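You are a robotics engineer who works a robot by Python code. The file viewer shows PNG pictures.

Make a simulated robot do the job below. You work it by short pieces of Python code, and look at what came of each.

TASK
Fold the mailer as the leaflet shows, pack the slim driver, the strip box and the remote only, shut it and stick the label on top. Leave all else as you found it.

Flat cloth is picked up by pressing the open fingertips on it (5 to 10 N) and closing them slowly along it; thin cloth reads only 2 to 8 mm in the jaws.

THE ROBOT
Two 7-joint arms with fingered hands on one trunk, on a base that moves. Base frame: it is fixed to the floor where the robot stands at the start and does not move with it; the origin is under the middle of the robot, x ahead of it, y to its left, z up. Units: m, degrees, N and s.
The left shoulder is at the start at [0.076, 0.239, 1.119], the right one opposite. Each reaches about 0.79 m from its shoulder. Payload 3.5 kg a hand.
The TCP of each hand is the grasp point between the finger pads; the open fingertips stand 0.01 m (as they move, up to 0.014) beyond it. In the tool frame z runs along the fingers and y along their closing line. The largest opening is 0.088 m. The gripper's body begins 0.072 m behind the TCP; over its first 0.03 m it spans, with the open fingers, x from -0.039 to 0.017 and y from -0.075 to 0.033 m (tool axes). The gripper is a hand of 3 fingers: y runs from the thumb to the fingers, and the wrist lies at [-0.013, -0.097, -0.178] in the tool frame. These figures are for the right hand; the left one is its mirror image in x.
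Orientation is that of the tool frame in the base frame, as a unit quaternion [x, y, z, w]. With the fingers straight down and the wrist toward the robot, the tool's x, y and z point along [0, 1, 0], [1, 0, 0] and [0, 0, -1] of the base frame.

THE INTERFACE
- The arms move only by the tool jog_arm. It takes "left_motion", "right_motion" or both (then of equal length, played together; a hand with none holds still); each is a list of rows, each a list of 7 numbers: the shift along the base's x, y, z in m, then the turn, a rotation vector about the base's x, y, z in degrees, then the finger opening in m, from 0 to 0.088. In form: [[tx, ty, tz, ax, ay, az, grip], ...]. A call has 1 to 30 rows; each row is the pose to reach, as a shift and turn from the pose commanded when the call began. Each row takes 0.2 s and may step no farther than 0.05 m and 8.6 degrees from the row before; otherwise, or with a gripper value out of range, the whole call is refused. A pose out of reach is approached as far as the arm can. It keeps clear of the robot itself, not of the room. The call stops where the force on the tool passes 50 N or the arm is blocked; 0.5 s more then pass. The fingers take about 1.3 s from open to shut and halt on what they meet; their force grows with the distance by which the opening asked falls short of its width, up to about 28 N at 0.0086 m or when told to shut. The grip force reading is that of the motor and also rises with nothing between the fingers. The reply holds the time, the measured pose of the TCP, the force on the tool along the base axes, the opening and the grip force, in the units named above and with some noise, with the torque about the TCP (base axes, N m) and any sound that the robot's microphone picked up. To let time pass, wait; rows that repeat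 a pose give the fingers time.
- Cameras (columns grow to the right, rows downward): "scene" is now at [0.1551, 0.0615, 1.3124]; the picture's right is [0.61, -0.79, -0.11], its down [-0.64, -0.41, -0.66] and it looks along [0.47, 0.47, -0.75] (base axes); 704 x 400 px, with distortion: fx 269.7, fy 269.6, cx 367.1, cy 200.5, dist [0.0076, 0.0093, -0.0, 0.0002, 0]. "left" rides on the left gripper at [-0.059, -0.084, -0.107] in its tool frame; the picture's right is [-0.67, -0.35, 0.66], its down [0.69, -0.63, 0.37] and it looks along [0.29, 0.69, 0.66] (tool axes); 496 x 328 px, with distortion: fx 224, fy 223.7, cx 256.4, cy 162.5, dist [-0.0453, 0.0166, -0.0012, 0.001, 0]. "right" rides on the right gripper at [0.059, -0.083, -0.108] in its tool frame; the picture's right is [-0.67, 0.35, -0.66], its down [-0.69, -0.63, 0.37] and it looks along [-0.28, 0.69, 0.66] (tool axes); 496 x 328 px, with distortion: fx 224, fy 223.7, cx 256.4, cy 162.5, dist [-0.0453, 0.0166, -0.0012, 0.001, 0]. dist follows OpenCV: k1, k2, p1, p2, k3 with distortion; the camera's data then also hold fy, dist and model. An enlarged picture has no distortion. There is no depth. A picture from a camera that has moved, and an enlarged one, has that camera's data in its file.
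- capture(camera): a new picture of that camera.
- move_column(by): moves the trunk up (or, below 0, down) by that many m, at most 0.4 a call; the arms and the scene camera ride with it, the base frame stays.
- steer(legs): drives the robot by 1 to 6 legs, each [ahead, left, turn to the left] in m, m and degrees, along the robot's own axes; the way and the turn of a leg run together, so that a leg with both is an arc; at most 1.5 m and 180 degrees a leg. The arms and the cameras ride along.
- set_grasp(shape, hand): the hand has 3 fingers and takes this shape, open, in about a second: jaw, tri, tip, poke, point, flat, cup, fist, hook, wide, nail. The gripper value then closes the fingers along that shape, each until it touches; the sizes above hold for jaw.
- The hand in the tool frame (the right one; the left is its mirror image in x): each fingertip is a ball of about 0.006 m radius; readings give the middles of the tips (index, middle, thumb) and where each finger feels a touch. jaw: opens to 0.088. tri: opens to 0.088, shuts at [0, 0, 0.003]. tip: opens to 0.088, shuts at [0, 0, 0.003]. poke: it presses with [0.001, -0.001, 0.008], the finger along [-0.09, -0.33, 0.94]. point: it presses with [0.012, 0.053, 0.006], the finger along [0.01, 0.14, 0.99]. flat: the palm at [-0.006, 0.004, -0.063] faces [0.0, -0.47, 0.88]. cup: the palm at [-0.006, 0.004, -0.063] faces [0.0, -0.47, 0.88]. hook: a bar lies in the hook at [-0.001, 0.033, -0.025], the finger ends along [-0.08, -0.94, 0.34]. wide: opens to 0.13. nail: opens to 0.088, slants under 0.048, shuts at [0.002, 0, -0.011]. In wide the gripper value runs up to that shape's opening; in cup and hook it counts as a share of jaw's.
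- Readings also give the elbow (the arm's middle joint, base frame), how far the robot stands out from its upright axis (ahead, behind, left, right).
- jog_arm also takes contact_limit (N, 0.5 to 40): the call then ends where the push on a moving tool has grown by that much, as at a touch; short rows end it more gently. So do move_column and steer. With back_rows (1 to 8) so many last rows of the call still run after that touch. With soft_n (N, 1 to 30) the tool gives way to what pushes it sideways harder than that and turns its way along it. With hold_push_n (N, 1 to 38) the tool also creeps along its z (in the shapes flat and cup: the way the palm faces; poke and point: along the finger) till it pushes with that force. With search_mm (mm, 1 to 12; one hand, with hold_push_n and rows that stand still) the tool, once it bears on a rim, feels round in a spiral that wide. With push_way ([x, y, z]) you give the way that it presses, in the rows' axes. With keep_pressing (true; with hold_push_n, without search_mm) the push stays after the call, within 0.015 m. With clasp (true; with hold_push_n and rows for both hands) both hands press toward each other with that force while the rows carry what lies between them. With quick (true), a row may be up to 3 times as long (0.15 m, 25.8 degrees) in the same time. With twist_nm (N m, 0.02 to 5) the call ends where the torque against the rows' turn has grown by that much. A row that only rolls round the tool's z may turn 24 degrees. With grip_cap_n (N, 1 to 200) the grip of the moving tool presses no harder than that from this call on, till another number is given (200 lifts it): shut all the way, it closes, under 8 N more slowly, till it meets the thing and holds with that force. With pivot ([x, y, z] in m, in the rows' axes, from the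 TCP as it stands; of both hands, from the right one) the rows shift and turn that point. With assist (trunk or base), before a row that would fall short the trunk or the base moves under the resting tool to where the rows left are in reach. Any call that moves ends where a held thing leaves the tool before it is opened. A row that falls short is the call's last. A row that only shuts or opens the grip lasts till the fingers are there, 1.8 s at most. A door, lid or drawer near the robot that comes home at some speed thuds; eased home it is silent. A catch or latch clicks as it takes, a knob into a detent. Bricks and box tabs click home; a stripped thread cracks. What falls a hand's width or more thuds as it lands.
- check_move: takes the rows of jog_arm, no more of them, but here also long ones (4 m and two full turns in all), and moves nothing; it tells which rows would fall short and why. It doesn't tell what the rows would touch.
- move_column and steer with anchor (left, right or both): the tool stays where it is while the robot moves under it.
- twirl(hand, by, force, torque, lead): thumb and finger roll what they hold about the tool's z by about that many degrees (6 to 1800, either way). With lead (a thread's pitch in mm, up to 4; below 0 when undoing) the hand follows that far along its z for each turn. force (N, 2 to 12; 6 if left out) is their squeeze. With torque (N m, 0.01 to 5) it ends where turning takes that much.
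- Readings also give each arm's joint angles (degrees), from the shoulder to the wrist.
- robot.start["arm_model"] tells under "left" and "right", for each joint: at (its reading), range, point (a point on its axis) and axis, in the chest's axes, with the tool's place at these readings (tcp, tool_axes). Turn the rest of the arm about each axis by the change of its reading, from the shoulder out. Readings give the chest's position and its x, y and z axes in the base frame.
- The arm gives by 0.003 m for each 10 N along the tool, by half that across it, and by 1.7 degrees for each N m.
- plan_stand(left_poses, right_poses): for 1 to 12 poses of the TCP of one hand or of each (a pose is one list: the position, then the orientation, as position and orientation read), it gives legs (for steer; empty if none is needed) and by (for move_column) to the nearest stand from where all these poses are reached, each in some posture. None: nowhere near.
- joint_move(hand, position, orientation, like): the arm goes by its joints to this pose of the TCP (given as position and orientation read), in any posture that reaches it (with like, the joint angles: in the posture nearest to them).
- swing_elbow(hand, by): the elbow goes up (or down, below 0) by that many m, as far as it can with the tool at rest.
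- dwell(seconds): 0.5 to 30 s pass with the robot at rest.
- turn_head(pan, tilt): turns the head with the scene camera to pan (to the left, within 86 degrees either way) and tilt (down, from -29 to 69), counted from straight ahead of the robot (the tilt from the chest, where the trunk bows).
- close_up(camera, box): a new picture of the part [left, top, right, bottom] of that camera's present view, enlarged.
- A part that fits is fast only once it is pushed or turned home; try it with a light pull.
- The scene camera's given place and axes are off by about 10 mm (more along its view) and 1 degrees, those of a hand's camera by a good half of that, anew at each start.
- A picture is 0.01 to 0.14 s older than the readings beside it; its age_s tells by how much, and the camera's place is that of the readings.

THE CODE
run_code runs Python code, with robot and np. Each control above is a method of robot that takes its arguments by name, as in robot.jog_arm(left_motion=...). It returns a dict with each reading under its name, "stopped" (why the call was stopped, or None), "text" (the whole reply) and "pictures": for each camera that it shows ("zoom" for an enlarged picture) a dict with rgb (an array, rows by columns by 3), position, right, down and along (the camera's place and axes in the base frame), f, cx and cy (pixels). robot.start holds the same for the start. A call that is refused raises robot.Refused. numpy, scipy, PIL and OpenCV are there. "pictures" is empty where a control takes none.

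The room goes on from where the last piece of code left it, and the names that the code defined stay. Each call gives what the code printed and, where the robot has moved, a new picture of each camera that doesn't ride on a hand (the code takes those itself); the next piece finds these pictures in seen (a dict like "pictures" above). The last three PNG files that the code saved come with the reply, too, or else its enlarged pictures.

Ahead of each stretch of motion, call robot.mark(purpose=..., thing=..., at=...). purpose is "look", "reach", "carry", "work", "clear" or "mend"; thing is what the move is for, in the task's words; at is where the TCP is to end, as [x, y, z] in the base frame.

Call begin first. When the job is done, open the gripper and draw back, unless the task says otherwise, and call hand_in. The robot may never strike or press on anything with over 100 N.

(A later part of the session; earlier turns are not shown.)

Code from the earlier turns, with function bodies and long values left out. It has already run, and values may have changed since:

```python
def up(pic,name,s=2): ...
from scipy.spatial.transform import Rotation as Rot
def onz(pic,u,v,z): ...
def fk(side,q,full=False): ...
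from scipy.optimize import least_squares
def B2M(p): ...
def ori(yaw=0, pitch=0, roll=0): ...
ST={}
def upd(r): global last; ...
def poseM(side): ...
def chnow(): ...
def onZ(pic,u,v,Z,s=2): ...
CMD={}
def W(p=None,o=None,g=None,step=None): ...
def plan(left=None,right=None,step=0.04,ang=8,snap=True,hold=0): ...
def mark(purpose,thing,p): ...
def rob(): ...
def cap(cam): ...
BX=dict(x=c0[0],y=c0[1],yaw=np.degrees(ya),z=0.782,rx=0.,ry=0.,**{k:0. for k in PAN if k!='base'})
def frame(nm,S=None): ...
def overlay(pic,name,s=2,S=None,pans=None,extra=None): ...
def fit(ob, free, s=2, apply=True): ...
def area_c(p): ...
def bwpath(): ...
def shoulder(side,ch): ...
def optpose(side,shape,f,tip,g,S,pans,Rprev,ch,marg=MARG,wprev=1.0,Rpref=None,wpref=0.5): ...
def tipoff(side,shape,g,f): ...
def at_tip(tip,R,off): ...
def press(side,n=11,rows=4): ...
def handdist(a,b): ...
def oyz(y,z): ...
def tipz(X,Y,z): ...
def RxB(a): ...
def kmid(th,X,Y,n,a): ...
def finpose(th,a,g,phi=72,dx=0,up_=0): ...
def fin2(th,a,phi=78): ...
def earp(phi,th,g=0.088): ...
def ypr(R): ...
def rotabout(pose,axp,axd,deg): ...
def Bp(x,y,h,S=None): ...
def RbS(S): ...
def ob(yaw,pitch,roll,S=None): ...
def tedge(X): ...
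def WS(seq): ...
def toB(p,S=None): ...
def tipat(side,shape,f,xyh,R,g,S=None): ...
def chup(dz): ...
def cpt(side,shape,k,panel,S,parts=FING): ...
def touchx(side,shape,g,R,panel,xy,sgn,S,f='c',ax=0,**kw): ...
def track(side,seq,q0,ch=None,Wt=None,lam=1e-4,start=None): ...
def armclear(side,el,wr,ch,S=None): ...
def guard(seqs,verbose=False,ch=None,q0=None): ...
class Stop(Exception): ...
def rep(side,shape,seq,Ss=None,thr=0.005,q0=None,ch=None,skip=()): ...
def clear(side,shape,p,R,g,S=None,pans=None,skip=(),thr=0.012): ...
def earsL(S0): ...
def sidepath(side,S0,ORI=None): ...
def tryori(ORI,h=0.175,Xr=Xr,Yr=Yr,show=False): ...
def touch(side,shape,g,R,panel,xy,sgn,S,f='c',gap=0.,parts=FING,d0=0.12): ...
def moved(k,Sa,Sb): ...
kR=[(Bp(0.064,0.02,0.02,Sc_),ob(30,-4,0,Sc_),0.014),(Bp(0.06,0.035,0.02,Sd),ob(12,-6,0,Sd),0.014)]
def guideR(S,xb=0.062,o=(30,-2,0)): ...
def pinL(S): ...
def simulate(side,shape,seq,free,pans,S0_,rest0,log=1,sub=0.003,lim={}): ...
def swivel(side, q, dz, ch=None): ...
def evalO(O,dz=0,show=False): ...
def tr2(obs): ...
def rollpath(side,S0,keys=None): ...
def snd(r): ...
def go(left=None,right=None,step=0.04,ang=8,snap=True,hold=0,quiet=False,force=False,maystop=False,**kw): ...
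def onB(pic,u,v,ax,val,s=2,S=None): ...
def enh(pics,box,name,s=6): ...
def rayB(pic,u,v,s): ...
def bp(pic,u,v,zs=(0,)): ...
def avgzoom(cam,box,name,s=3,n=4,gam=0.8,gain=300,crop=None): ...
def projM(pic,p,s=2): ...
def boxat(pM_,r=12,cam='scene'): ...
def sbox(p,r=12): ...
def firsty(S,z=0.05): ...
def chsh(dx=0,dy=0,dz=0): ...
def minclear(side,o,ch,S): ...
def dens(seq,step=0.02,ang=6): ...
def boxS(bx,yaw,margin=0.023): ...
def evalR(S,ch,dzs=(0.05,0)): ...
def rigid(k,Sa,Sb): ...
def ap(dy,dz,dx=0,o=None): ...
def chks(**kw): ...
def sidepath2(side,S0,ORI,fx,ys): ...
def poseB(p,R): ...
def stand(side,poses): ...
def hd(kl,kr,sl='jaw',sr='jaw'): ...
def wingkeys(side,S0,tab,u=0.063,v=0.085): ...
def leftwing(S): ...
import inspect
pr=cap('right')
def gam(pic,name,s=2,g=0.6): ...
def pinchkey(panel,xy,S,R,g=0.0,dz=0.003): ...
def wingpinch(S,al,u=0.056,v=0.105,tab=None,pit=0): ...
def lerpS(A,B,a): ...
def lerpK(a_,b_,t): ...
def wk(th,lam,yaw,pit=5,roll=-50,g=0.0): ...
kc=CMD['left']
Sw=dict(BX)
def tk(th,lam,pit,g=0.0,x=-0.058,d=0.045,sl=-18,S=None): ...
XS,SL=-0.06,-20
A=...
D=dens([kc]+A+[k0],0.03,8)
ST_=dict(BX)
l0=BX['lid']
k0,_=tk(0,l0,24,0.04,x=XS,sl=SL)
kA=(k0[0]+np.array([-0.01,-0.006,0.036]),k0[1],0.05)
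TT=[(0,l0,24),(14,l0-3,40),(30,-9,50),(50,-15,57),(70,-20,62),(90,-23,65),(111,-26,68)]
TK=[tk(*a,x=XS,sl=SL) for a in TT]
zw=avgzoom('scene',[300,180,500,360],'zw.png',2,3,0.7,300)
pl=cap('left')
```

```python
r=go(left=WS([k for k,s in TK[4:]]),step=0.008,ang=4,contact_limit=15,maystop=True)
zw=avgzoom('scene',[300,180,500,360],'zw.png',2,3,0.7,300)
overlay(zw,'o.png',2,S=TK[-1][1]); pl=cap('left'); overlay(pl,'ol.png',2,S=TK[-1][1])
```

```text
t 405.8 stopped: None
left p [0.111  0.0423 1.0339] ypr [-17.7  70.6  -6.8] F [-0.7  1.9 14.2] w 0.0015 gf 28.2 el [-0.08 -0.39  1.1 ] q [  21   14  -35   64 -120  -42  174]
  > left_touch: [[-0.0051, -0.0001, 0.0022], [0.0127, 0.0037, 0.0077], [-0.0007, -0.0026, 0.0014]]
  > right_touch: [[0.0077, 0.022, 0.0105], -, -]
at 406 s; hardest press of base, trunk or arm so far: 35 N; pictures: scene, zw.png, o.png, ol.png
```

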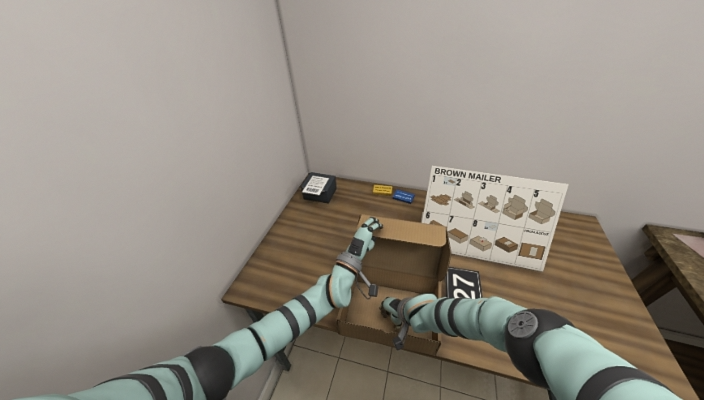

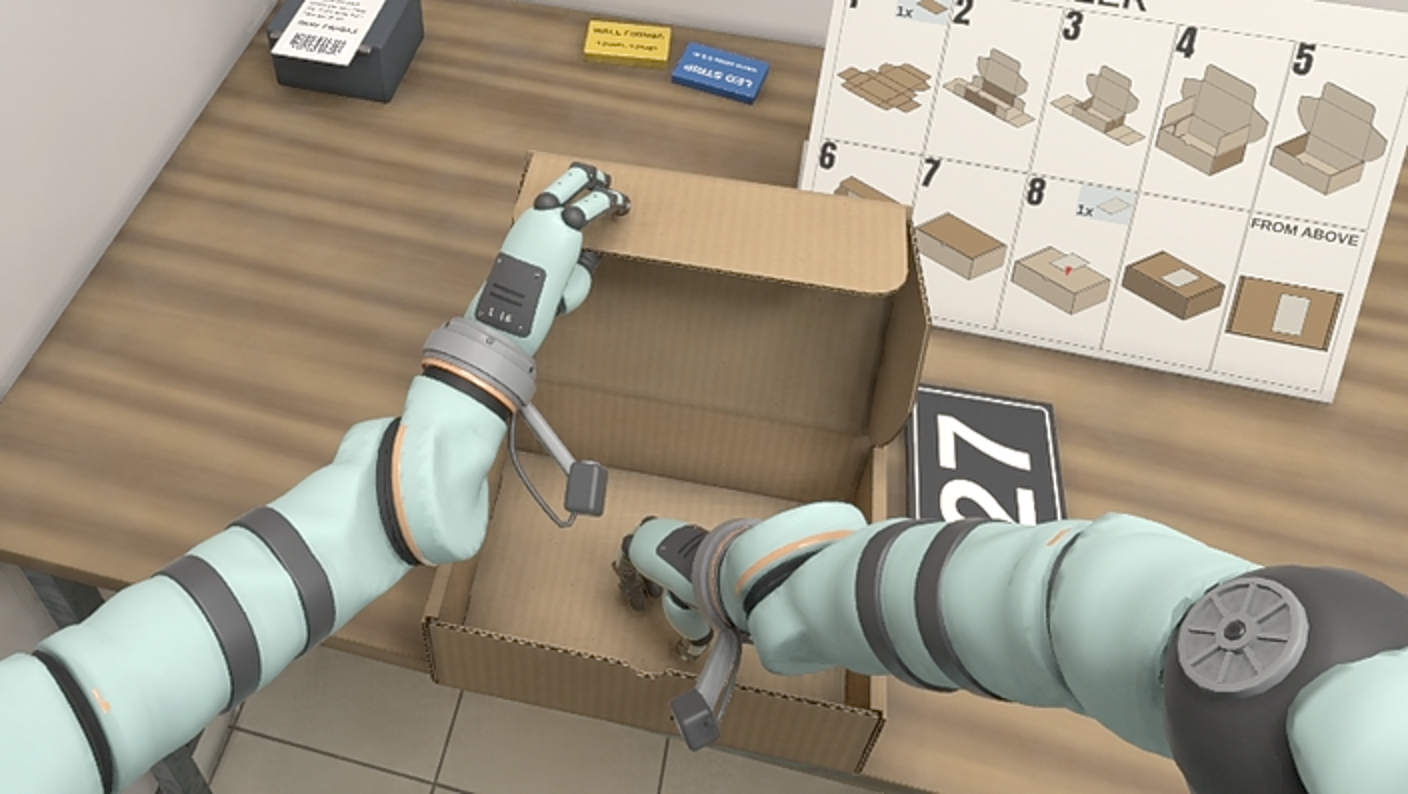

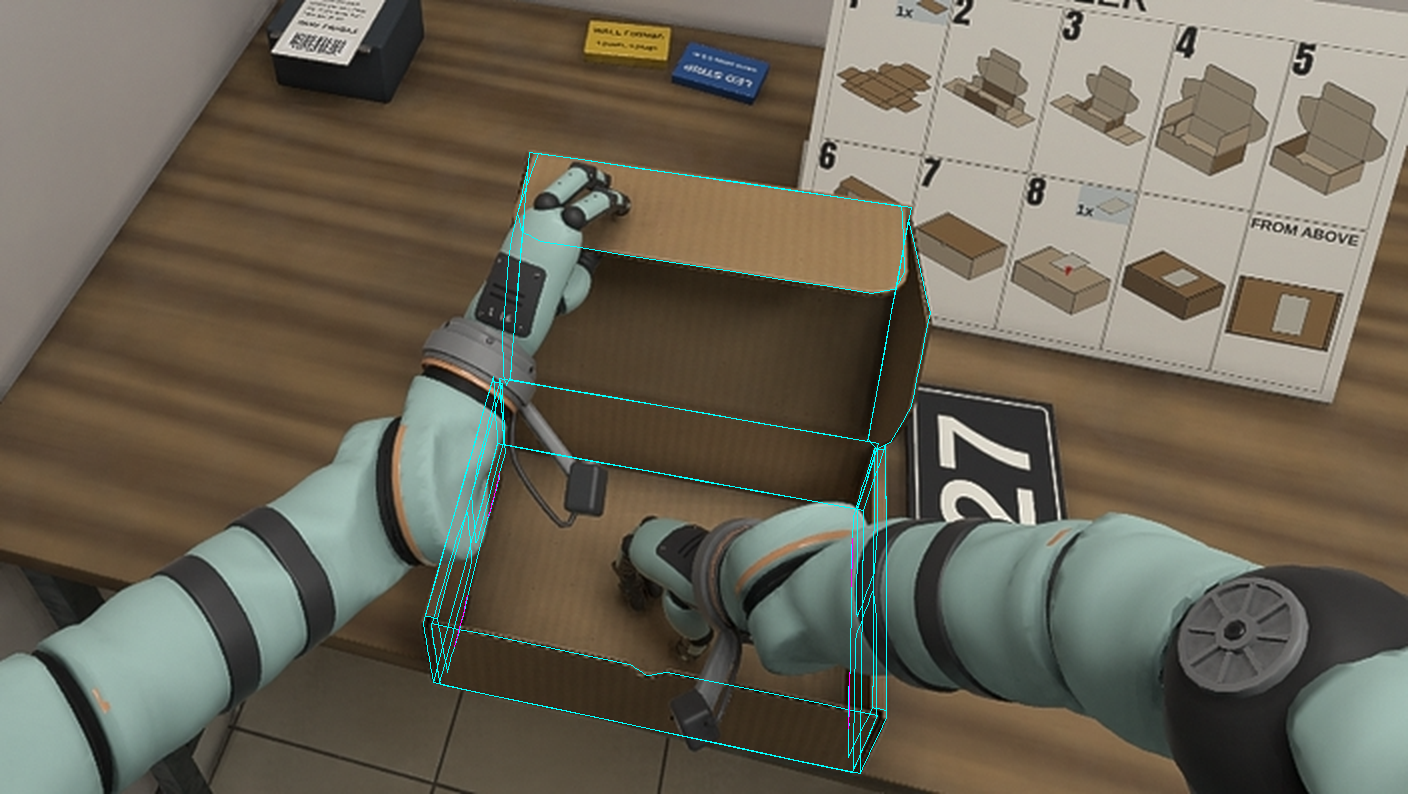

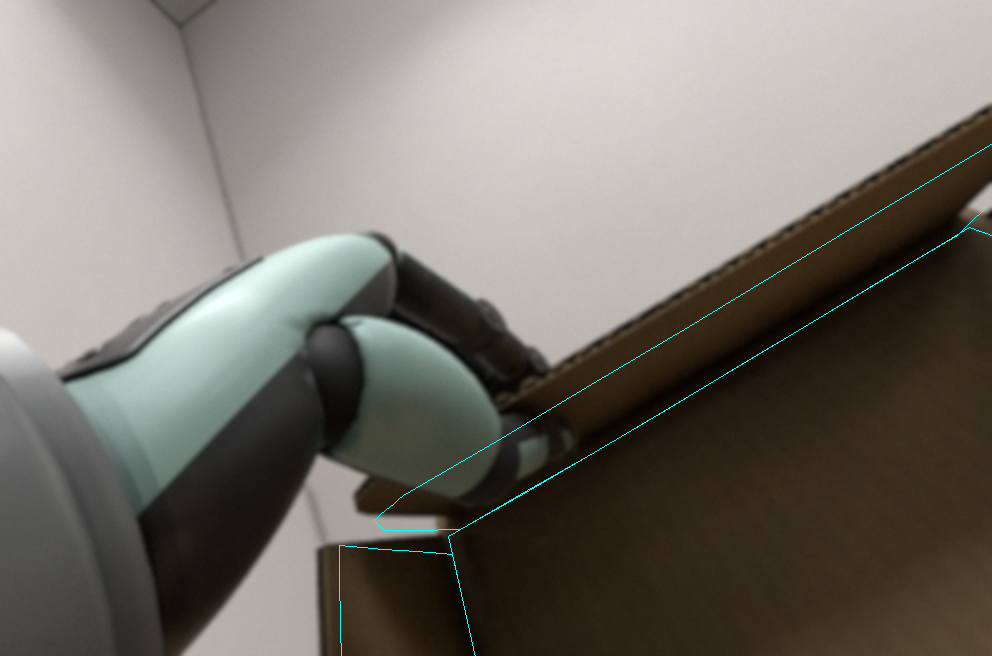

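```python
print(last['text'][:1500])
TB=[tk(*a,x=XS,sl=SL) for a in [(92,-20,61),(74,-13,53)]]
kb=TB[-1][0]; Sb=TB[-1][1]
dv=frame('tuck',Sb)[0][:,1]
OUT=[(kb[0]+dv*0.008,kb[1],0.035),(kb[0]+dv*0.06+np.array([-0.015,0,0]),kb[1],0.04),(np.array([0.06,-0.11,1.09]),ori(-12,42,-14),0.05)]
rep('left','jaw',[k for k,s in TB]+OUT,[s for k,s in TB]+[Sb]*3,thr=0.008)
print(chks(left=WS([k for k,s in TB]+OUT)))
```

```text
time_s: 405.8
left_position: [0.6365, 0.3396, 1.0339]
left_orientation: [0.51, 0.636, 0.402, 0.416]
left_force: [1.4, 1.4, 14.2]
left_moment: [0.32, -0.35, 0.12]
left_width: 0.0015
left_gripper_force: 28.2
left_shape: jaw
left_fingertips: [[-0.0056, 0.0024, 0.0017], [0.0089, 0.0055, 0.0028], [0.0007, -0.0075, 0.0025]]
left_touch: [[-0.0051, -0.0001, 0.0022], [0.0127, 0.0037, 0.0077], [-0.0007, -0.0026, 0.0014]]
left_joint angles: [21.2, 13.9, -35.4, 64.1, -120.5, -41.9, 173.7]
left_elbow: [0.1696, 0.3263, 1.1013]
right_position: [0.5436, 0.2197, 0.7938]
right_orientation: [0.145, 0.989, -0.021, -0.006]
right_force: [1.8, 1.5, 18.8]
right_still pressing with: 18
right_moment: [0.41, 0.03, -0.05]
right_width: 0.03
right_gripper_force: 0.0
right_shape: jaw
right_fingertips: [[0.0047, 0.0216, 0.005], [-0.0092, 0.0217, 0.0028], [0.0002, -0.0224, 0.0026]]
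right_touch: [[0.0077, 0.022, 0.0105], -, -]
right_joint angles: [60.7, 0.3, -126.8, 38.6, 47.4, -5.3, 65.9]
right_elbow: [0.478, -0.0377, 1.1982]
left joints allow a turn about the tool's z of: [180.0, -40.0]
trunk travel left (down, up): [-0.443, 0.011]
robot x, y, heading: [0.1607, 0.0072, 25.8]
stands out: [0.588, 0.251, 0.365, 0.308]
chest position: [0.1326, -0.005, 1.3693]
chest axes: [[0.9011, 0.4336, 0.0004], [-0.4336, 0.9011, -0.0005], [-0.0006, 0.0003, 1.0]]
head pan, tilt: [11.9, 42.0]
hardest press of base, trunk or arm so far: 35 N
stops so far: 5, the hardest at 52 N
0 [0.111 0.029 1.042] g0.000 [  15   12  -28   77 -116  -23  154]  el [-0.08 -0.42  1.09] itip/tuck:-2.0 thumb/tuck:4.1 mtip/tuck:-2.9 ttip/tuck:-1.4 
1 [0.111 0.013 1.056] g0.000 [   6   -8   -3   89 -123   12  121]  el [ 0.01 -0.46  1.08] itip/tuck:-2.0 thumb/tuck:5.2 mtip/tuck:-2.7 ttip/tuck:-1.4 
2 [0.111 0.006 1.06 ] g0.035 [   5  -10   -2   91 -125   14  121]  el [ 0.02 -0.47  1.08]  
3 [ 0.098 -0.039  1.085] g0.040 [  -4  -15   -1  105 -137   24  123]  el [ 0.04 -0.51  1.08]  
4 [ 0.06 -0.11  1.09] g0.050 [ -14  -20    3  124 -162   51  132]  el [ 0.07 -0.56  1.09]  
left hand would fall short: row 9 (row 9: the arm would meet the robot's body; short by 0.018 m and 3.0 degrees; another posture of the arm reaches the last pose; with as
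at 406 s; hardest press of base, trunk or arm so far: 35 N; pictures: scene
```

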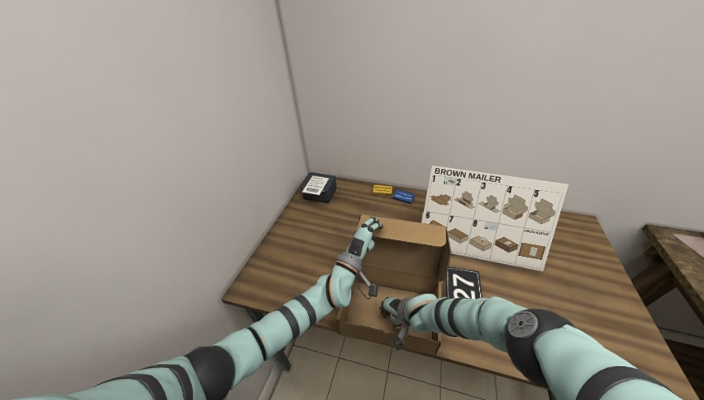

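```python
kb,Sb=tk(96,-21,63,x=XS,sl=SL)
Sr=dict(Sb); Sr.update(tuck=70,lid=-12)
OUT=[kb,(kb[0]+np.array([0,-0.012,0.01]),ori(-13,61,-9),0.03),(kb[0]+np.array([-0.002,-0.03,0.024]),ori(-8,56,-7),0.05),(kb[0]+np.array([-0.012,-0.075,0.04]),ori(-3,48,-4),0.05),(np.array([0.05,-0.10,1.09]),ori(-3,36,-4),0.05)]
D=dens([CMD['left']]+OUT,0.02,5)
rep('left','jaw',D,[Sb]*3+[Sr]*len(D),thr=0.008)
print(chks(left=WS(OUT)))
```

```text
0 [0.111 0.043 1.025] g0.000 [  22   13  -36   61 -120  -42  175]  el [-0.08 -0.38  1.11] mid/tuck:0.0 itip/tuck:-6.7 mtip/tuck:-7.3 index/tuck:0.7 palm/tuck:6.0 
1 [0.111 0.037 1.032] g0.000 [  19   14  -33   68 -119  -35  168]  el [-0.08 -0.4   1.1 ] mid/tuck:5.3 itip/tuck:-7.0 mtip/tuck:-7.6 ttip/tuck:3.6 index/tuck:6.1 
2 [0.111 0.031 1.039] g0.000 [  17   13  -30   74 -117  -28  160]  el [-0.08 -0.41  1.09] itip/tuck:-2.0 thumb/tuck:3.7 mtip/tuck:-3.0 ttip/tuck:-1.4 
3 [0.111 0.019 1.049] g0.030 [  11    6  -21   82 -114  -16  141]  el [-0.05 -0.44  1.08]  
4 [0.11  0.01  1.056] g0.040 [   6   -3  -12   87 -115   -5  123]  el [-0.01 -0.46  1.07]  
5 [0.109 0.001 1.063] g0.050 [   3  -17   -1   92 -123    9  109]  el [ 0.06 -0.48  1.08]  
6 [ 0.106 -0.014  1.068] g0.050 [   0  -27    6   98 -135   18  106]  el [ 0.1 -0.5  1.1]  
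7 [ 0.102 -0.029  1.074] g0.050 [  -3  -34    8  103 -145   24  106]  el [ 0.13 -0.51  1.12]  
8 [ 0.099 -0.044  1.079] g0.050 [  -6  -39    9  108 -154   28  106]  el [ 0.15 -0.52  1.13]  
9 [ 0.087 -0.058  1.082] g0.050 [  -7  -42   10  113 -161   36  107]  el [ 0.16 -0.52  1.14]  
10 [ 0.074 -0.072  1.084] g0.050 [  -9  -44   11  117 -167   43  108]  el [ 0.17 -0.52  1.15]  
11 [ 0.062 -0.086  1.087] g0.050 [  -9  -45   12  122 -173   49  108]  el [ 0.17 -0.52  1.15]  
12 [ 0.05 -0.1   1.09] g0.050 [  -9  -45   13  126 -179   56  109]  el [ 0.18 -0.52  1.15]  
every row is in reach
at 406 s; hardest press of base, trunk or arm so far: 35 N; pictures: scene
```

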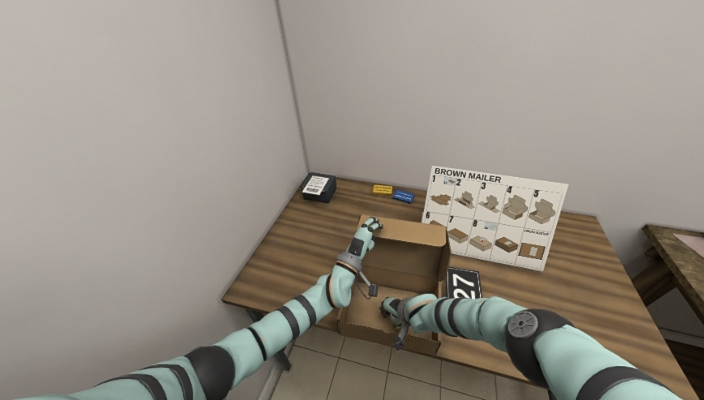

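```python
kb,Sb=tk(99,-23,66,x=XS,sl=-15)
def osl(pit,sl): return ob(0,pit,0,BX)@Rot.from_euler('y',sl,degrees=True).as_matrix()
OUT=[kb,(kb[0]+np.array([-0.004,-0.008,0.012]),osl(63,-9),0.03),(kb[0]+np.array([-0.012,-0.02,0.028]),osl(57,-2),0.05),(kb[0]+np.array([-0.03,-0.065,0.05]),osl(47,5),0.05),(np.array([0.03,-0.09,1.09]),ori(3,32,0),0.05)]
D=dens([CMD['left']]+OUT,0.02,5)
rep('left','jaw',D,[Sb]*3+[Sr]*len(D),thr=0.008)
print([hd(k,kR)[0].round(3) for k in D]); print(chks(left=WS(OUT)))
```

```text
0 [0.111 0.043 1.025] g0.000 [  22   13  -36   61 -120  -42  175]  el [-0.08 -0.38  1.11] mid/tuck:1.5 itip/tuck:-7.4 mtip/tuck:-6.7 ttip/tuck:7.3 index/tuck:2.2 
1 [0.111 0.04  1.03 ] g0.000 [  20   12  -33   66 -119  -38  167]  el [-0.07 -0.39  1.1 ] mid/tuck:6.0 itip/tuck:-6.4 mtip/tuck:-7.0 ttip/tuck:2.9 index/tuck:6.7 
2 [0.111 0.037 1.036] g0.000 [  17   10  -29   70 -118  -34  158]  el [-0.07 -0.41  1.09] itip/tuck:-2.1 thumb/tuck:4.4 mtip/tuck:-2.7 ttip/tuck:-1.4 
3 [0.109 0.033 1.042] g0.015 [  14    7  -25   74 -116  -29  148]  el [-0.05 -0.42  1.09] itip/tuck:2.2 mtip/tuck:2.6 palm/tuck:-1.6 
4 [0.107 0.029 1.048] g0.030 [  12    3  -20   78 -115  -24  137]  el [-0.03 -0.44  1.08] palm/tuck:7.5 
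5 [0.103 0.023 1.056] g0.040 [   8   -5  -12   84 -113  -14  119]  el [ 0.   -0.46  1.08]  
6 [0.099 0.017 1.064] g0.050 [   5  -18   -1   88 -115   -3   99]  el [ 0.06 -0.47  1.09]  
7 [0.093 0.002 1.071] g0.050 [   4  -35   13   95 -126   13   85]  el [ 0.13 -0.48  1.12]  
8 [ 0.087 -0.013  1.078] g0.050 [   4  -44   20  101 -140   20   85]  el [ 0.17 -0.49  1.15]  
9 [ 0.081 -0.028  1.086] g0.050 [   3  -51   23  106 -150   24   85]  el [ 0.2  -0.49  1.17]  
10 [ 0.071 -0.041  1.087] g0.050 [   5  -55   27  111 -159   31   87]  el [ 0.21 -0.49  1.19]  
11 [ 0.061 -0.053  1.087] g0.050 [   6  -57   30  115 -166   37   90]  el [ 0.21 -0.49  1.2 ]  
12 [ 0.05  -0.065  1.088] g0.050 [   7  -58   33  119 -173   43   93]  el [ 0.22 -0.49  1.2 ]  
13 [ 0.04  -0.078  1.089] g0.050 [   8  -59   34  123 -180   49   95]  el [ 0.22 -0.48  1.2 ]  
14 [ 0.03 -0.09  1.09] g0.050 [   9  -58   36  126 -186   55   97]  el [ 0.22 -0.48  1.2 ]  
[np.float64(0.04), np.float64(0.034), np.float64(0.029), np.float64(0.027), np.float64(0.026), np.float64(0.029), np.float64(0.034), np.float64(0.044), np.float64(0.057), np.float64(0.07), np.float64(0.087), np.float64(0.104), np.float64(0.121), np.float64(0.139), np.float64(0.156)]
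every row is in reach
at 406 s; hardest press of base, trunk or arm so far: 35 N; pictures: scene
```

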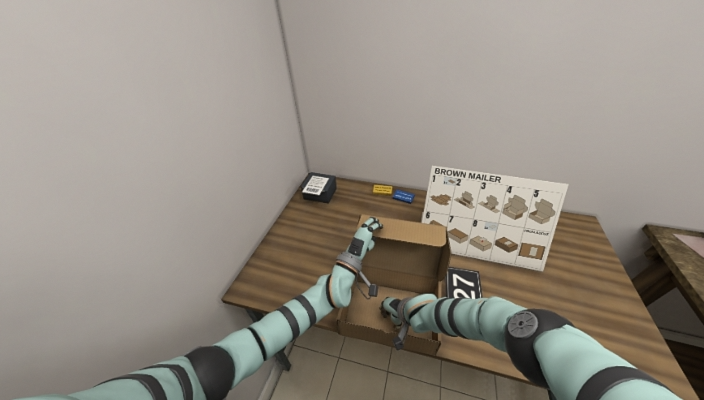

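```python
def swv(side,q):
    t,R,pp,aa=fk(side,q,True); sh=np.array([0.04,0.24 if side=='left' else -0.24,0]); n=pp[5]-sh; n/=np.linalg.norm(n)
    dn=np.array([0,0,-1.])+n*n[2]; dn/=np.linalg.norm(dn); o=np.cross(n,dn)*(1 if side=='left' else -1); e=pp[3]-sh
    return np.degrees(np.arctan2(e@o,e@dn))
def iks(side,p,Rm,ch,q0,sw):
    cp,cR=ch; pt=cR.T@(np.asarray(p)-cp); Rt=cR.T@Rm
    def f(q):
        t,R=fk(side,q); return np.r_[(t-pt)*300,Rot.from_matrix(R@Rt.T).as_rotvec()*60,(swv(side,q)-sw)*0.03,(q-q0)*0.002]
    s=least_squares(f,q0); t,R,pp,aa=fk(side,s.x,True)
    return s.x,cR@pp[3]+cp,np.linalg.norm(t-pt),cR@pp[5]+cp
def tracks(side,seq,q0,sw,ch=None):
    ch=ch or chnow(); q=np.array(q0,float); o=[]
    for i,k in enumerate(seq):
        r_=iks(side,k[0],k[1],ch,q,sw[i] if np.ndim(sw) else sw); q=r_[0]; o.append(r_)
    return o
q0=np.array(ST['left_joint angles']); print(swv('left',q0),swv('left',[10,2,-13,87,-48,-1,63]),swv('left',[27,24,-31,100,21,-58,69]))
for sw in (swv('left',q0),swv('left',q0)+12):
    print(sw); 
    for o in tracks('left',D,q0,sw)[::2]: print(o[0].round(),o[1].round(2),round(o[2],4))
```

```text
34.57283380997849 5.354464124856926 38.484811296440256
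34.57283380997849
[  22.   13.  -35.   61. -121.  -42.  175.] [-0.08 -0.38  1.1 ] 0.0
[  20.   15.  -37.   70. -103.  -40.  154.] [-0.08 -0.39  1.1 ] 0.0
[ 19.  16. -39.  78. -82. -42. 132.] [-0.09 -0.4   1.1 ] 0.0
[ 18.  18. -41.  89. -56. -50. 107.] [-0.1 -0.4  1.1] 0.0
[ 16.  21. -42. 102. -37. -62.  92.] [-0.12 -0.41  1.1 ] 0.0
[ 14.  24. -41. 111. -23. -70.  84.] [-0.13 -0.43  1.1 ] 0.0
[ 10.  27. -37. 119. -12. -73.  78.] [-0.15 -0.44  1.1 ] 0.0
[  7.  29. -32. 126.   0. -77.  73.] [-0.16 -0.46  1.1 ] 0.0
46.57283380997849
[  25.   18.  -45.   62. -105.  -47.  171.] [-0.09 -0.37  1.12] 0.0
[ 24.  20. -47.  70. -89. -48. 153.] [-0.1  -0.37  1.12] 0.0
[ 24.  21. -49.  79. -71. -51. 135.] [-0.11 -0.38  1.12] 0.0
[ 24.  24. -50.  89. -48. -60. 115.] [-0.12 -0.38  1.12] 0.0
[ 23.  27. -50. 102. -31. -71. 102.] [-0.14 -0.39  1.12] 0.0
[ 21.  31. -49. 112. -18. -78.  95.] [-0.16 -0.4   1.13] 0.0
[ 17.  34. -45. 119.  -8. -80.  91.] [-0.18 -0.42  1.13] 0.0
[ 13.  37. -40. 126.   2. -82.  86.] [-0.2  -0.44  1.13] 0.0
at 406 s; hardest press of base, trunk or arm so far: 35 N; pictures: none, as the robot has not moved
```

```python
CMD['left']=TK[-1][0]
mark('clear','mailer tuck',OUT[-1][0])
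r=go(left=WS(OUT[:3]),step=0.01,ang=4,maystop=True)
print(swv('left',ST['left_joint angles']))
```

```text
t 407.7 stopped: None
left p [0.1005 0.0154 1.0657] ypr [-0.3 57.2 -1.1] F [ 0.4  0.2 -0.6] w 0.0427 gf 0.0 el [-0.02 -0.46  1.08] q [  7  -1 -19  90 -76 -24  89]
  > right_touch: [[0.0086, 0.0209, 0.0103], [-0.0079, 0.0192, 0.0097], -]
1.857733135670289
at 408 s; hardest press of base, trunk or arm so far: 35 N; pictures: scene
```

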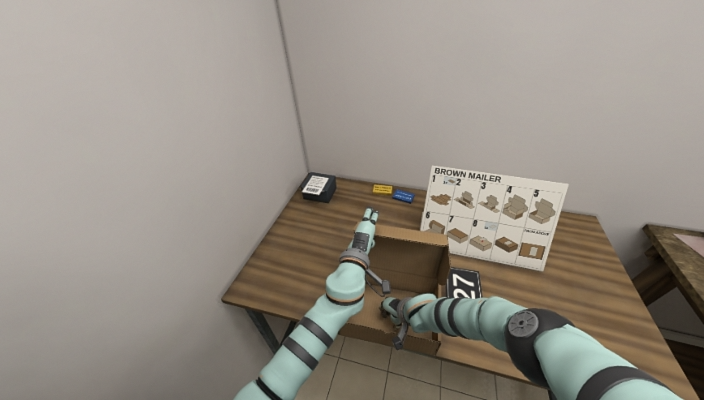

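```python
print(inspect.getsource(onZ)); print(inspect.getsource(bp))
def rayM(pic,u,v,s=2):
    a=onZ(pic,u,v,0.0,s); c=B2M(np.array(pic['position'])); d=a-c; return c,d/np.linalg.norm(d)
ax=rob()[:2]
for u,v in [(130,5),(130,50),(113,105),(100,135),(85,180),(72,225)]:
    c,d=rayM(pr,u,v); t=((ax-c[:2])@d[:2])/(d[:2]@d[:2]); P=c+d*t; print('trunk',(P[:2]-ax).round(3),np.linalg.norm(P[:2]-ax).round(3),'z',P[2].round(3))
for u,v in [(78,225),(120,260),(134,300),(120,345),(60,405),(5,445)]:
    print('base',[(onZ(pr,u,v,z,2)[:2]-ax).round(3) for z in (0.1,0.2)])
pr2=cap('right'); up(pr2,'r.png',2)
```

```text
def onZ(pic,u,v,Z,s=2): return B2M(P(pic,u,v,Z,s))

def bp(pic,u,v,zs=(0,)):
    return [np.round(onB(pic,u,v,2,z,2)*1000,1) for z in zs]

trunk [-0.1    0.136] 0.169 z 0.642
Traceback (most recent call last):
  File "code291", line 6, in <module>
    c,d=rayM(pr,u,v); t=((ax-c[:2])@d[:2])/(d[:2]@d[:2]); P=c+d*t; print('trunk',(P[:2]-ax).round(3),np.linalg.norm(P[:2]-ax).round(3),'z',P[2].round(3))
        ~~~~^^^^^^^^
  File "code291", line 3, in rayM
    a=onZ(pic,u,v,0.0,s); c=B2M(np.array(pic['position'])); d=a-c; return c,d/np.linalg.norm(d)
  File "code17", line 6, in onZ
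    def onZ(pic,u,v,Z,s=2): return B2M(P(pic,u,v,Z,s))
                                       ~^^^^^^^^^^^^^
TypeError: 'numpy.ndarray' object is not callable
at 408 s; hardest press of base, trunk or arm so far: 35 N; pictures: none, as the robot has not moved
```

```python
import linecache,types
src=''.join(linecache.getlines('code17'))
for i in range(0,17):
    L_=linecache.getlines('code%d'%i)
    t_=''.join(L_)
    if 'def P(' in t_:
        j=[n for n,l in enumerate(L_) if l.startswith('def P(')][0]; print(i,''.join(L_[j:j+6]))
used={}
def gl(co):
    import dis
    s={i.argval for i in dis.get_instructions(co) if i.opname=='LOAD_GLOBAL'}
    for c_ in co.co_consts:
        if isinstance(c_,types.CodeType): s|=gl(c_)
    return s
for n,f_ in list(globals().items()):
    if isinstance(f_,types.FunctionType) and f_.__code__.co_filename.startswith('code'):
        for g_ in gl(f_.__code__):
            if g_ in globals() and len(g_)<=3: used.setdefault(g_,[]).append(n)
for g_,v in used.items(): print(g_,type(globals()[g_]).__name__,v[:6])
```

```text
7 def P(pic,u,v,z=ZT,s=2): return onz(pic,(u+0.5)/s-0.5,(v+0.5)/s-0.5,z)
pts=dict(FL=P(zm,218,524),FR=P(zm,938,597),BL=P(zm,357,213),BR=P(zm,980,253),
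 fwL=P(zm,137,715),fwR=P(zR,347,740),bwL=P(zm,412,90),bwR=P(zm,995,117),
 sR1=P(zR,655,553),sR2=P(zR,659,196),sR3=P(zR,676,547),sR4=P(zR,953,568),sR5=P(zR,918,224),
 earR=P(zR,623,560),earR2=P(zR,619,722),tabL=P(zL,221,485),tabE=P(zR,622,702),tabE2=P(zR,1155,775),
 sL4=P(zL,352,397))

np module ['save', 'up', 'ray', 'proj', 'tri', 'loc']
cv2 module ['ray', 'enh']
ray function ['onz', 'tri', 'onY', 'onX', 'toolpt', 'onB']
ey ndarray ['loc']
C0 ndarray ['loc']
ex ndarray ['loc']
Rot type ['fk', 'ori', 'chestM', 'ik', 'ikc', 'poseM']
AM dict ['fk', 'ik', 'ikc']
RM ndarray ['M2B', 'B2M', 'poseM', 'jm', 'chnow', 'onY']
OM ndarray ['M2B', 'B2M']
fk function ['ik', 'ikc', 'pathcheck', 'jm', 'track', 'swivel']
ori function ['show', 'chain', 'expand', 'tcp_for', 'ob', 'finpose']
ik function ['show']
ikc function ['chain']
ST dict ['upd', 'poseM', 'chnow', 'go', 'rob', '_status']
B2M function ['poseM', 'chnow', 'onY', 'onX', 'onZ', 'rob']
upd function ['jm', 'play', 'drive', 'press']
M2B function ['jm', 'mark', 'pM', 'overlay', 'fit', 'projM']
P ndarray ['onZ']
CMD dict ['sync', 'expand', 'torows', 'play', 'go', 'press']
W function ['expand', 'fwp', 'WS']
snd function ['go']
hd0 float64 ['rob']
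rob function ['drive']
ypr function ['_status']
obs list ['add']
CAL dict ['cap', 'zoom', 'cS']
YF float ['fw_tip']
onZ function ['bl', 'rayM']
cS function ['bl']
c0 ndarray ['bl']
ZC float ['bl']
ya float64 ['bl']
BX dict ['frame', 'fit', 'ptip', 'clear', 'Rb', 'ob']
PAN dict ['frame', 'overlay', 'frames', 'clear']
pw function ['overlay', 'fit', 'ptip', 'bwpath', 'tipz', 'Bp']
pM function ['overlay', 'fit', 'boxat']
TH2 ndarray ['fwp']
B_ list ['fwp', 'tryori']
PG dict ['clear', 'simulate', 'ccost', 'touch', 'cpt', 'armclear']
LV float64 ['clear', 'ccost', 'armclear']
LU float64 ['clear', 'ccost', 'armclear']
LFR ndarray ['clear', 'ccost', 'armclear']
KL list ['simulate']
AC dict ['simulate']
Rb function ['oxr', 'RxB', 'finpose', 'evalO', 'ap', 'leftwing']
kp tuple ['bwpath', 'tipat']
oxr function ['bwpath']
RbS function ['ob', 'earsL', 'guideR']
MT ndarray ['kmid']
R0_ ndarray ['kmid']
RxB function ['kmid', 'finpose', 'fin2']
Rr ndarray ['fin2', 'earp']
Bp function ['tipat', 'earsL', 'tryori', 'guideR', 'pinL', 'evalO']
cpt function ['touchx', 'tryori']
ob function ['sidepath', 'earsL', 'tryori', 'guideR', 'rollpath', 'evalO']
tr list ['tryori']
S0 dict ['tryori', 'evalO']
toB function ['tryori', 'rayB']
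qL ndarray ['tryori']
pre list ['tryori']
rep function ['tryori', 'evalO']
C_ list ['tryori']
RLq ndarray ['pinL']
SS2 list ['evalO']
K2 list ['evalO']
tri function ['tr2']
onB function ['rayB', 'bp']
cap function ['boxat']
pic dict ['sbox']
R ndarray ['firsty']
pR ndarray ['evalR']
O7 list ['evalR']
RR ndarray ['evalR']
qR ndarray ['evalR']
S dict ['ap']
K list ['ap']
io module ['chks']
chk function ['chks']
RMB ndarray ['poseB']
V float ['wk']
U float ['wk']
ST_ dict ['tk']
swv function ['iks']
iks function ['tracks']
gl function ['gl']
at 408 s; hardest press of base, trunk or arm so far: 35 N; pictures: none, as the robot has not moved
```

```python
def _P(pic,u,v,z=0.78,s=2): return onz(pic,(u+0.5)/s-0.5,(v+0.5)/s-0.5,z)
P=_P
def onZ(pic,u,v,Z,s=2): return B2M(_P(pic,u,v,Z,s))
def _t():
    ax=rob()[:2]
    for u,v in [(130,5),(130,50),(113,105),(100,135),(85,180),(72,225)]:
        c,d=rayM(pr,u,v); t=((ax-c[:2])@d[:2])/(d[:2]@d[:2]); P_=c+d*t; print('trunk',(P_[:2]-ax).round(3),np.linalg.norm(P_[:2]-ax).round(3),'z',P_[2].round(3))
    for u,v in [(78,225),(120,260),(134,300),(120,345),(60,405),(5,445)]:
        print('base',[(onZ(pr,u,v,z,2)[:2]-ax).round(3) for z in (0.1,0.2)])
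_t()
print(rob())
def pst(side,poses):
    r_=stand(side,poses); 
    c=rob().copy()
    for a,l,t in (r_.get('legs') or []):
        th=np.radians(t); h=np.radians(90+c[2])
        V_=np.eye(2) if abs(th)<1e-6 else np.array([[np.sin(th)/th,-(1-np.cos(th))/th],[(1-np.cos(th))/th,np.sin(th)/th]])
        d=V_@np.array([a,l]); c=c+np.array([np.cos(h)*d[0]-np.sin(h)*d[1],np.sin(h)*d[0]+np.cos(h)*d[1],t])
    return c.round(3),r_.get('by'),r_['text'][:200]
print(pst('left',[(np.array([0.145,0.452,0.79]),ori(-10,10,0))]))
print(pst('left',[(np.array([0.39,0.46,0.79]),ori(-90,20,0))]))
print(pst('left',[(np.array([0.39,0.46,0.79]),ori(0,0,-50))]))
print(pst('left',[(np.array([0.55,0.46,0.79]),ori(0,10,0))]))
```

```text
trunk [-0.1    0.136] 0.169 z 0.642
trunk [-0.102  0.143] 0.176 z 0.611
trunk [-0.102  0.145] 0.177 z 0.557
trunk [-0.102  0.144] 0.176 z 0.521
trunk [-0.102  0.144] 0.177 z 0.461
trunk [-0.102  0.146] 0.178 z 0.391
base [array([-0.281,  0.029]), array([-0.221,  0.07 ])]
base [array([-0.28 ,  0.103]), array([-0.22 ,  0.134])]
base [array([-0.242,  0.165]), array([-0.187,  0.189])]
base [array([-0.173,  0.208]), array([-0.127,  0.227])]
base [array([-0.065,  0.228]), array([-0.032,  0.244])]
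base [array([0.001, 0.23 ]), array([0.025, 0.245])]
[ 0.2073 -0.53    0.4203]
(array([  0.206,  -0.38 , -59.58 ]), -0.3, 'legs: [[0.15, 0.0, 0.0], [0.0, 0.0, -60.0]]\nby: -0.3')
(array([ 0.207, -0.53 ,  0.42 ]), None, 'legs: None\nby: None')
(array([  0.206,  -0.38 , -59.58 ]), -0.3, 'legs: [[0.15, 0.0, 0.0], [0.0, 0.0, -60.0]]\nby: -0.3')
(array([  0.281,  -0.38 , -89.58 ]), -0.4, 'legs: [[0.15, -0.075, 0.0], [0.0, 0.0, -90.0]]\nby: -0.4')
at 408 s; hardest press of base, trunk or arm so far: 35 N; pictures: scene
```

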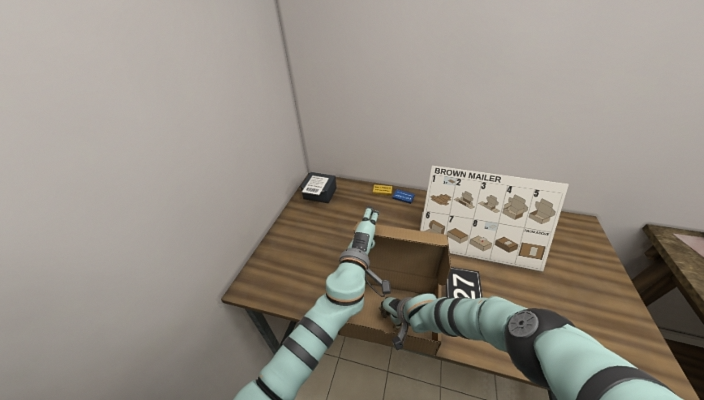

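```python
zw=avgzoom('scene',[300,180,500,360],'zw.png',2,3,0.7,300)
overlay(zw,'o.png',2,S=Sr); pl=cap('left'); overlay(pl,'ol.png',2,S=Sr)
```

```text
at 408 s; hardest press of base, trunk or arm so far: 35 N; pictures: zw.png, o.png, ol.png
```

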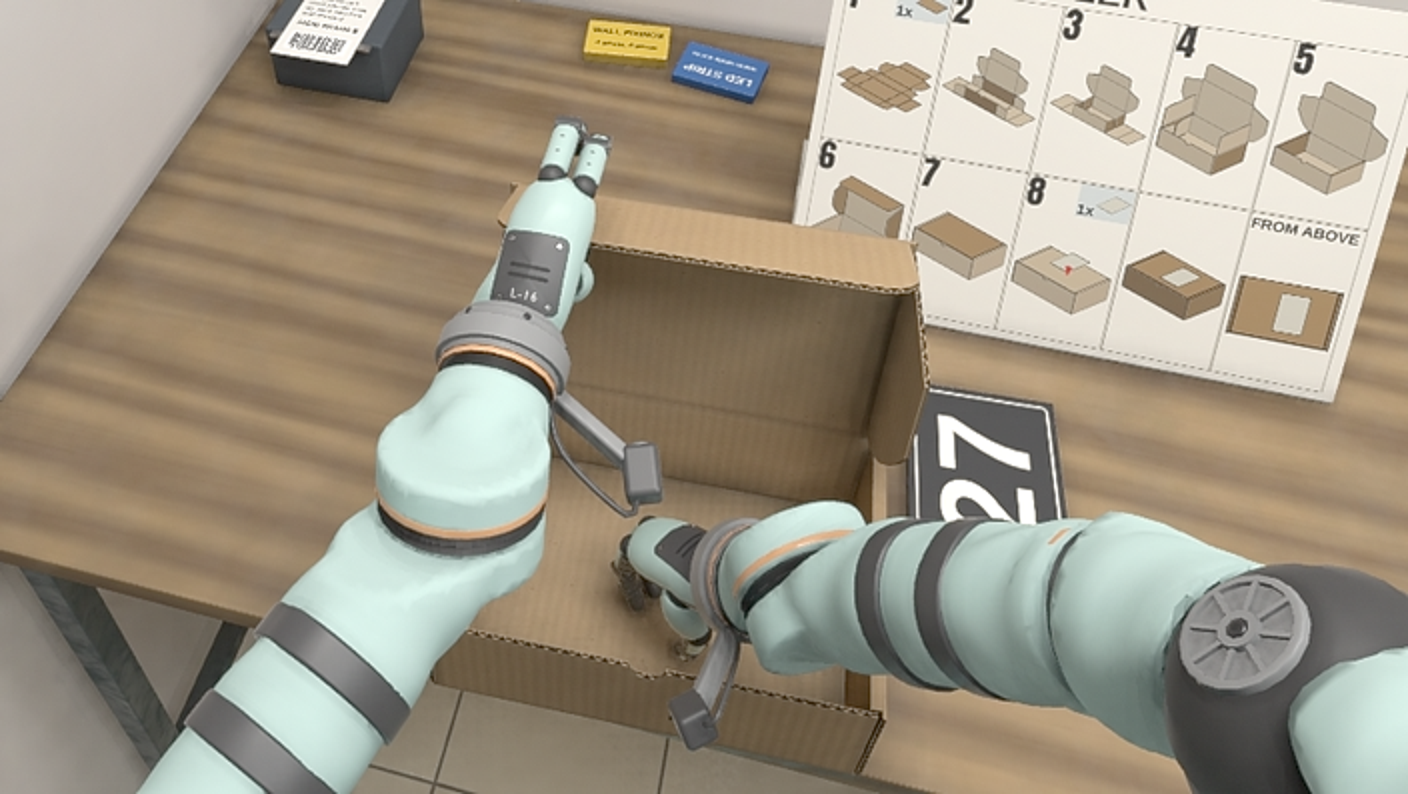

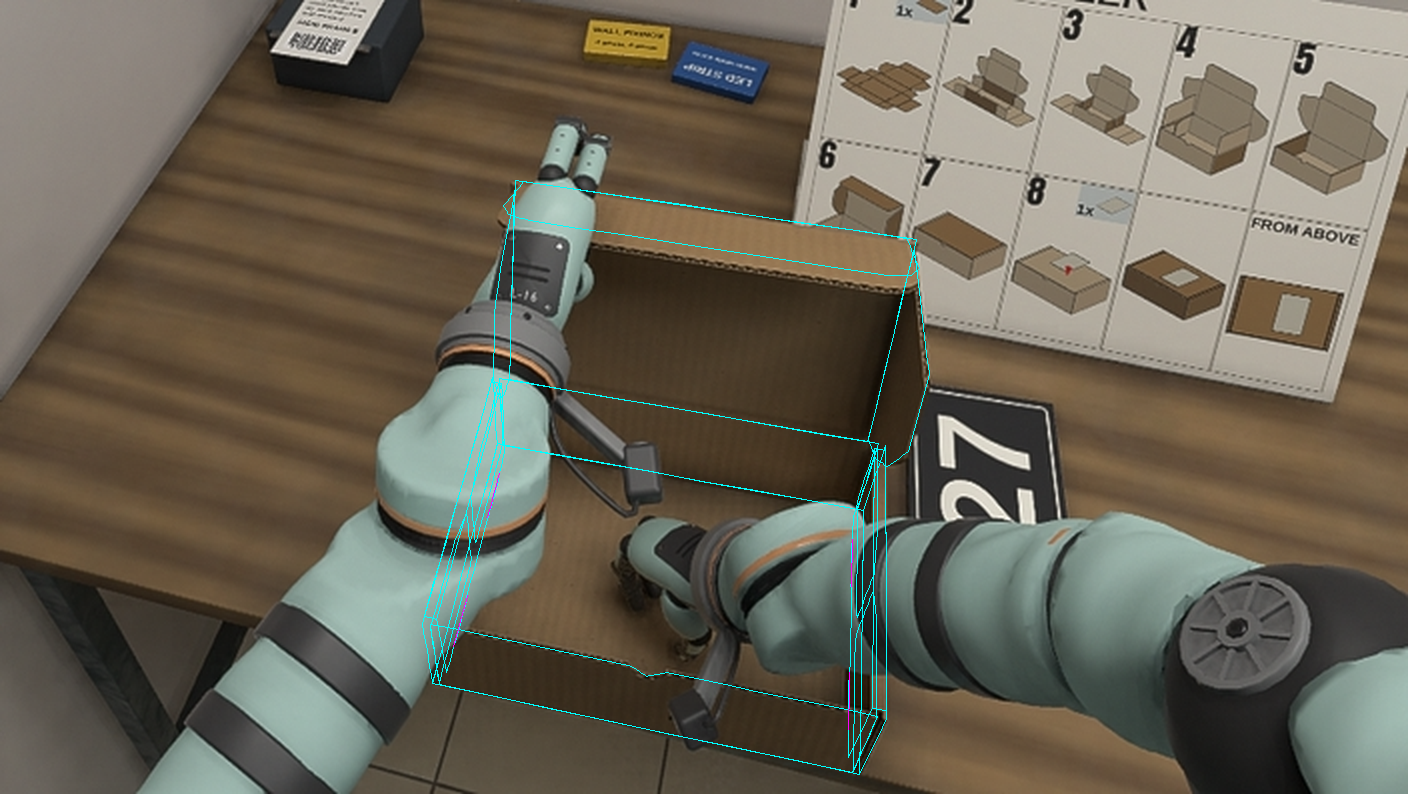

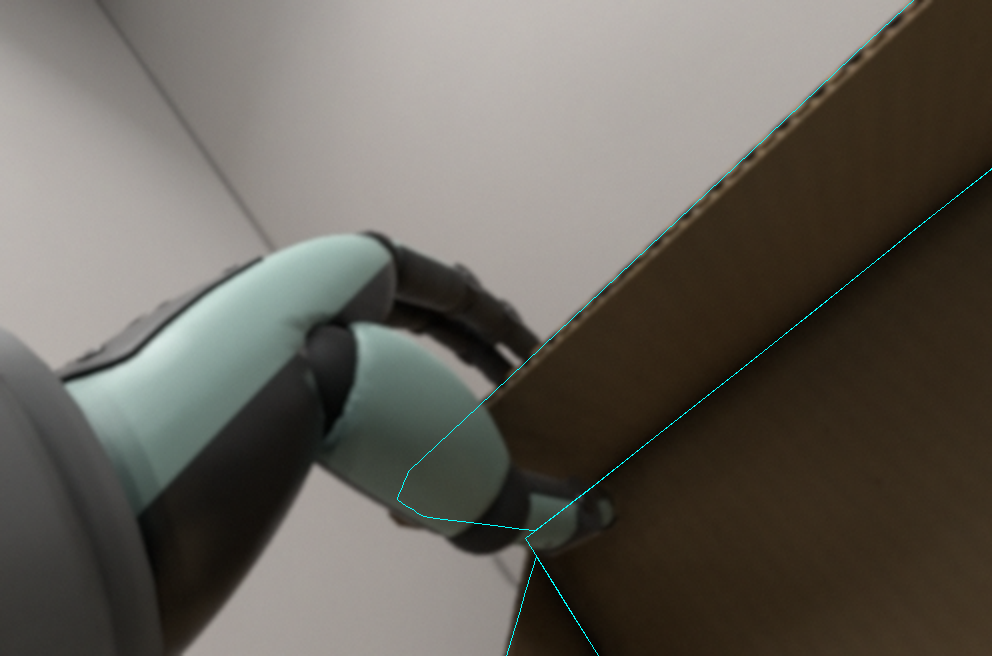

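```python
BX.update(Sr)
fit([(zw,'tuck',(0.117,0.343),(910,241)),(zw,'tuck',(0.098,0.423),(897,291)),(zw,'wR',(0.2,0.309),(929,384))],['lid','tuck'])
def relM(a,l,z,c=None):
    c=rob() if c is None else c; h=np.radians(c[2]); return np.array([c[0]-np.sin(h)*a-np.cos(h)*l,c[1]+np.cos(h)*a-np.sin(h)*l,z])
kc=CMD['left']
KL=[(kc[0]+np.array([-0.018,-0.045,0.022]),ori(0,50,0),0.05),(np.array([0.045,-0.09,1.11]),ori(-12,40,-3),0.05),(relM(0.36,0.21,1.14),ori(-32,30,-5),0.05)]
pR,RR=poseM('right')[:2]
kpin=(Bp(0.1275,-0.032,0.0215),ob(82,7.5,-2),0.0)
KR=[(pR+np.array([0,0,0.008]),RR,0.03),(Bp(0.025,-0.036,0.08),ori(53,-3,0),0.033),(Bp(0.075,-0.042,0.112),ori(64,0,0),0.036),(Bp(0.124,-0.038,0.10),ob(76,3,-1),0.038),(kpin[0]+np.array([0.002,0,0.035]),ob(81,5,-2),0.038),(kpin[0]+np.array([0.001,0,0]),kpin[1],0.034)]
DL=dens([kc]+KL,0.03,6); rep('left','jaw',DL,thr=0.01)
DR=dens([(pR,RR,0.03)]+KR,0.03,8); rep('right','jaw',DR,thr=0.006)
CMD['right']=(pR+np.array([0,0,-0.0065]),RR,0.03)
print(chks(left=WS(KL),right=WS(KR)))
sq=plan(WS(KL),WS(KR),0.028,7); print(min(hd(a,b)[0] for a,b in zip(sq['left'],sq['right'])))
```

```text
{'lid': -10.0049, 'tuck': 71.1692} res mm [-1.6  2.  -5.6 -0.3 -0.1 -0.6]
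0 [0.099 0.017 1.064] g0.050 [  8  -1 -19  89 -76 -24  90]  el [-0.02 -0.45  1.08] thumb/tuck:7.5 
1 [ 0.09  -0.006  1.075] g0.050 [  4   1 -20  98 -53 -28  68]  el [-0.03 -0.47  1.07]  
2 [ 0.081 -0.028  1.086] g0.050 [  2   5 -23 107 -38 -37  60]  el [-0.05 -0.48  1.07]  
3 [ 0.069 -0.049  1.094] g0.050 [  2  13 -24 114 -21 -42  54]  el [-0.09 -0.49  1.07]  
4 [ 0.057 -0.069  1.102] g0.050 [  1  21 -24 121  -8 -46  52]  el [-0.13 -0.49  1.09]  
5 [ 0.045 -0.09   1.11 ] g0.050 [  0  29 -24 127   4 -49  51]  el [-0.17 -0.5   1.1 ]  
6 [ 0.032 -0.11   1.118] g0.050 [ -1  38 -22 131  14 -49  51]  el [-0.21 -0.5   1.13]  
7 [ 0.02  -0.131  1.125] g0.050 [ -2  48 -21 134  23 -45  50]  el [-0.25 -0.51  1.16]  
8 [ 0.007 -0.151  1.132] g0.050 [ -3  59 -20 136  31 -40  49]  el [-0.28 -0.51  1.2 ]  ARM-wall:9
9 [-0.005 -0.172  1.14 ] g0.050 [ -5  70 -18 138  38 -31  46]  el [-0.31 -0.52  1.26]  ARM-wall:-19
0 [ 0.178 -0.092  0.794] g0.030 [  61   -2 -131   37   50   -3   66]  el [ 0.38 -0.27  1.2 ] itip/base:0.9 mtip/base:0.9 ttip/base:2.6 itip/table:3.9 mtip/table:3.9 ttip/table:5.6 
1 [ 0.178 -0.092  0.802] g0.030 [  62    1 -125   41   48   -7   66]  el [ 0.39 -0.26  1.21]  
2 [ 0.185 -0.096  0.822] g0.031 [  63    8 -118   52   42  -13   67]  el [ 0.42 -0.25  1.22]  
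3 [ 0.193 -0.101  0.842] g0.032 [  66   13 -116   61   40  -16   67]  el [ 0.44 -0.24  1.24]  
4 [ 0.2   -0.105  0.862] g0.033 [  68   17 -115   68   40  -18   68]  el [ 0.46 -0.23  1.26]  
5 [ 0.225 -0.107  0.878] g0.035 [  70   23 -116   75   35  -14   65]  el [ 0.49 -0.22  1.27]  
6 [ 0.25  -0.11   0.894] g0.036 [  71   29 -117   80   32   -8   61]  el [ 0.51 -0.22  1.29]  
7 [ 0.275 -0.107  0.888] g0.037 [  71   31 -120   77   26    3   55]  el [ 0.52 -0.22  1.29]  
8 [ 0.299 -0.105  0.882] g0.038 [  71   32 -123   73   20   14   49]  el [ 0.53 -0.23  1.29]  
9 [ 0.302 -0.101  0.86 ] g0.038 [  67   29 -123   65   17   20   46]  el [ 0.52 -0.23  1.27]  
10 [ 0.305 -0.098  0.838] g0.038 [  64   26 -123   56   14   27   43]  el [ 0.51 -0.24  1.25]  
11 [ 0.304 -0.098  0.821] g0.036 [  60   23 -123   48   13   32   40]  el [ 0.5  -0.25  1.22]  
12 [ 0.304 -0.098  0.804] g0.034 [  56   18 -123   38   11   39   38]  el [ 0.48 -0.26  1.2 ] palm/eFR:4.1 thumb/sR:5.6 palm/sR:-0.4 thumb/tR:5.6 palm/tR:-3.1 palm/iR:-3.1 
every row is in reach
0.041
at 408 s; hardest press of base, trunk or arm so far: 35 N; pictures: scene
```

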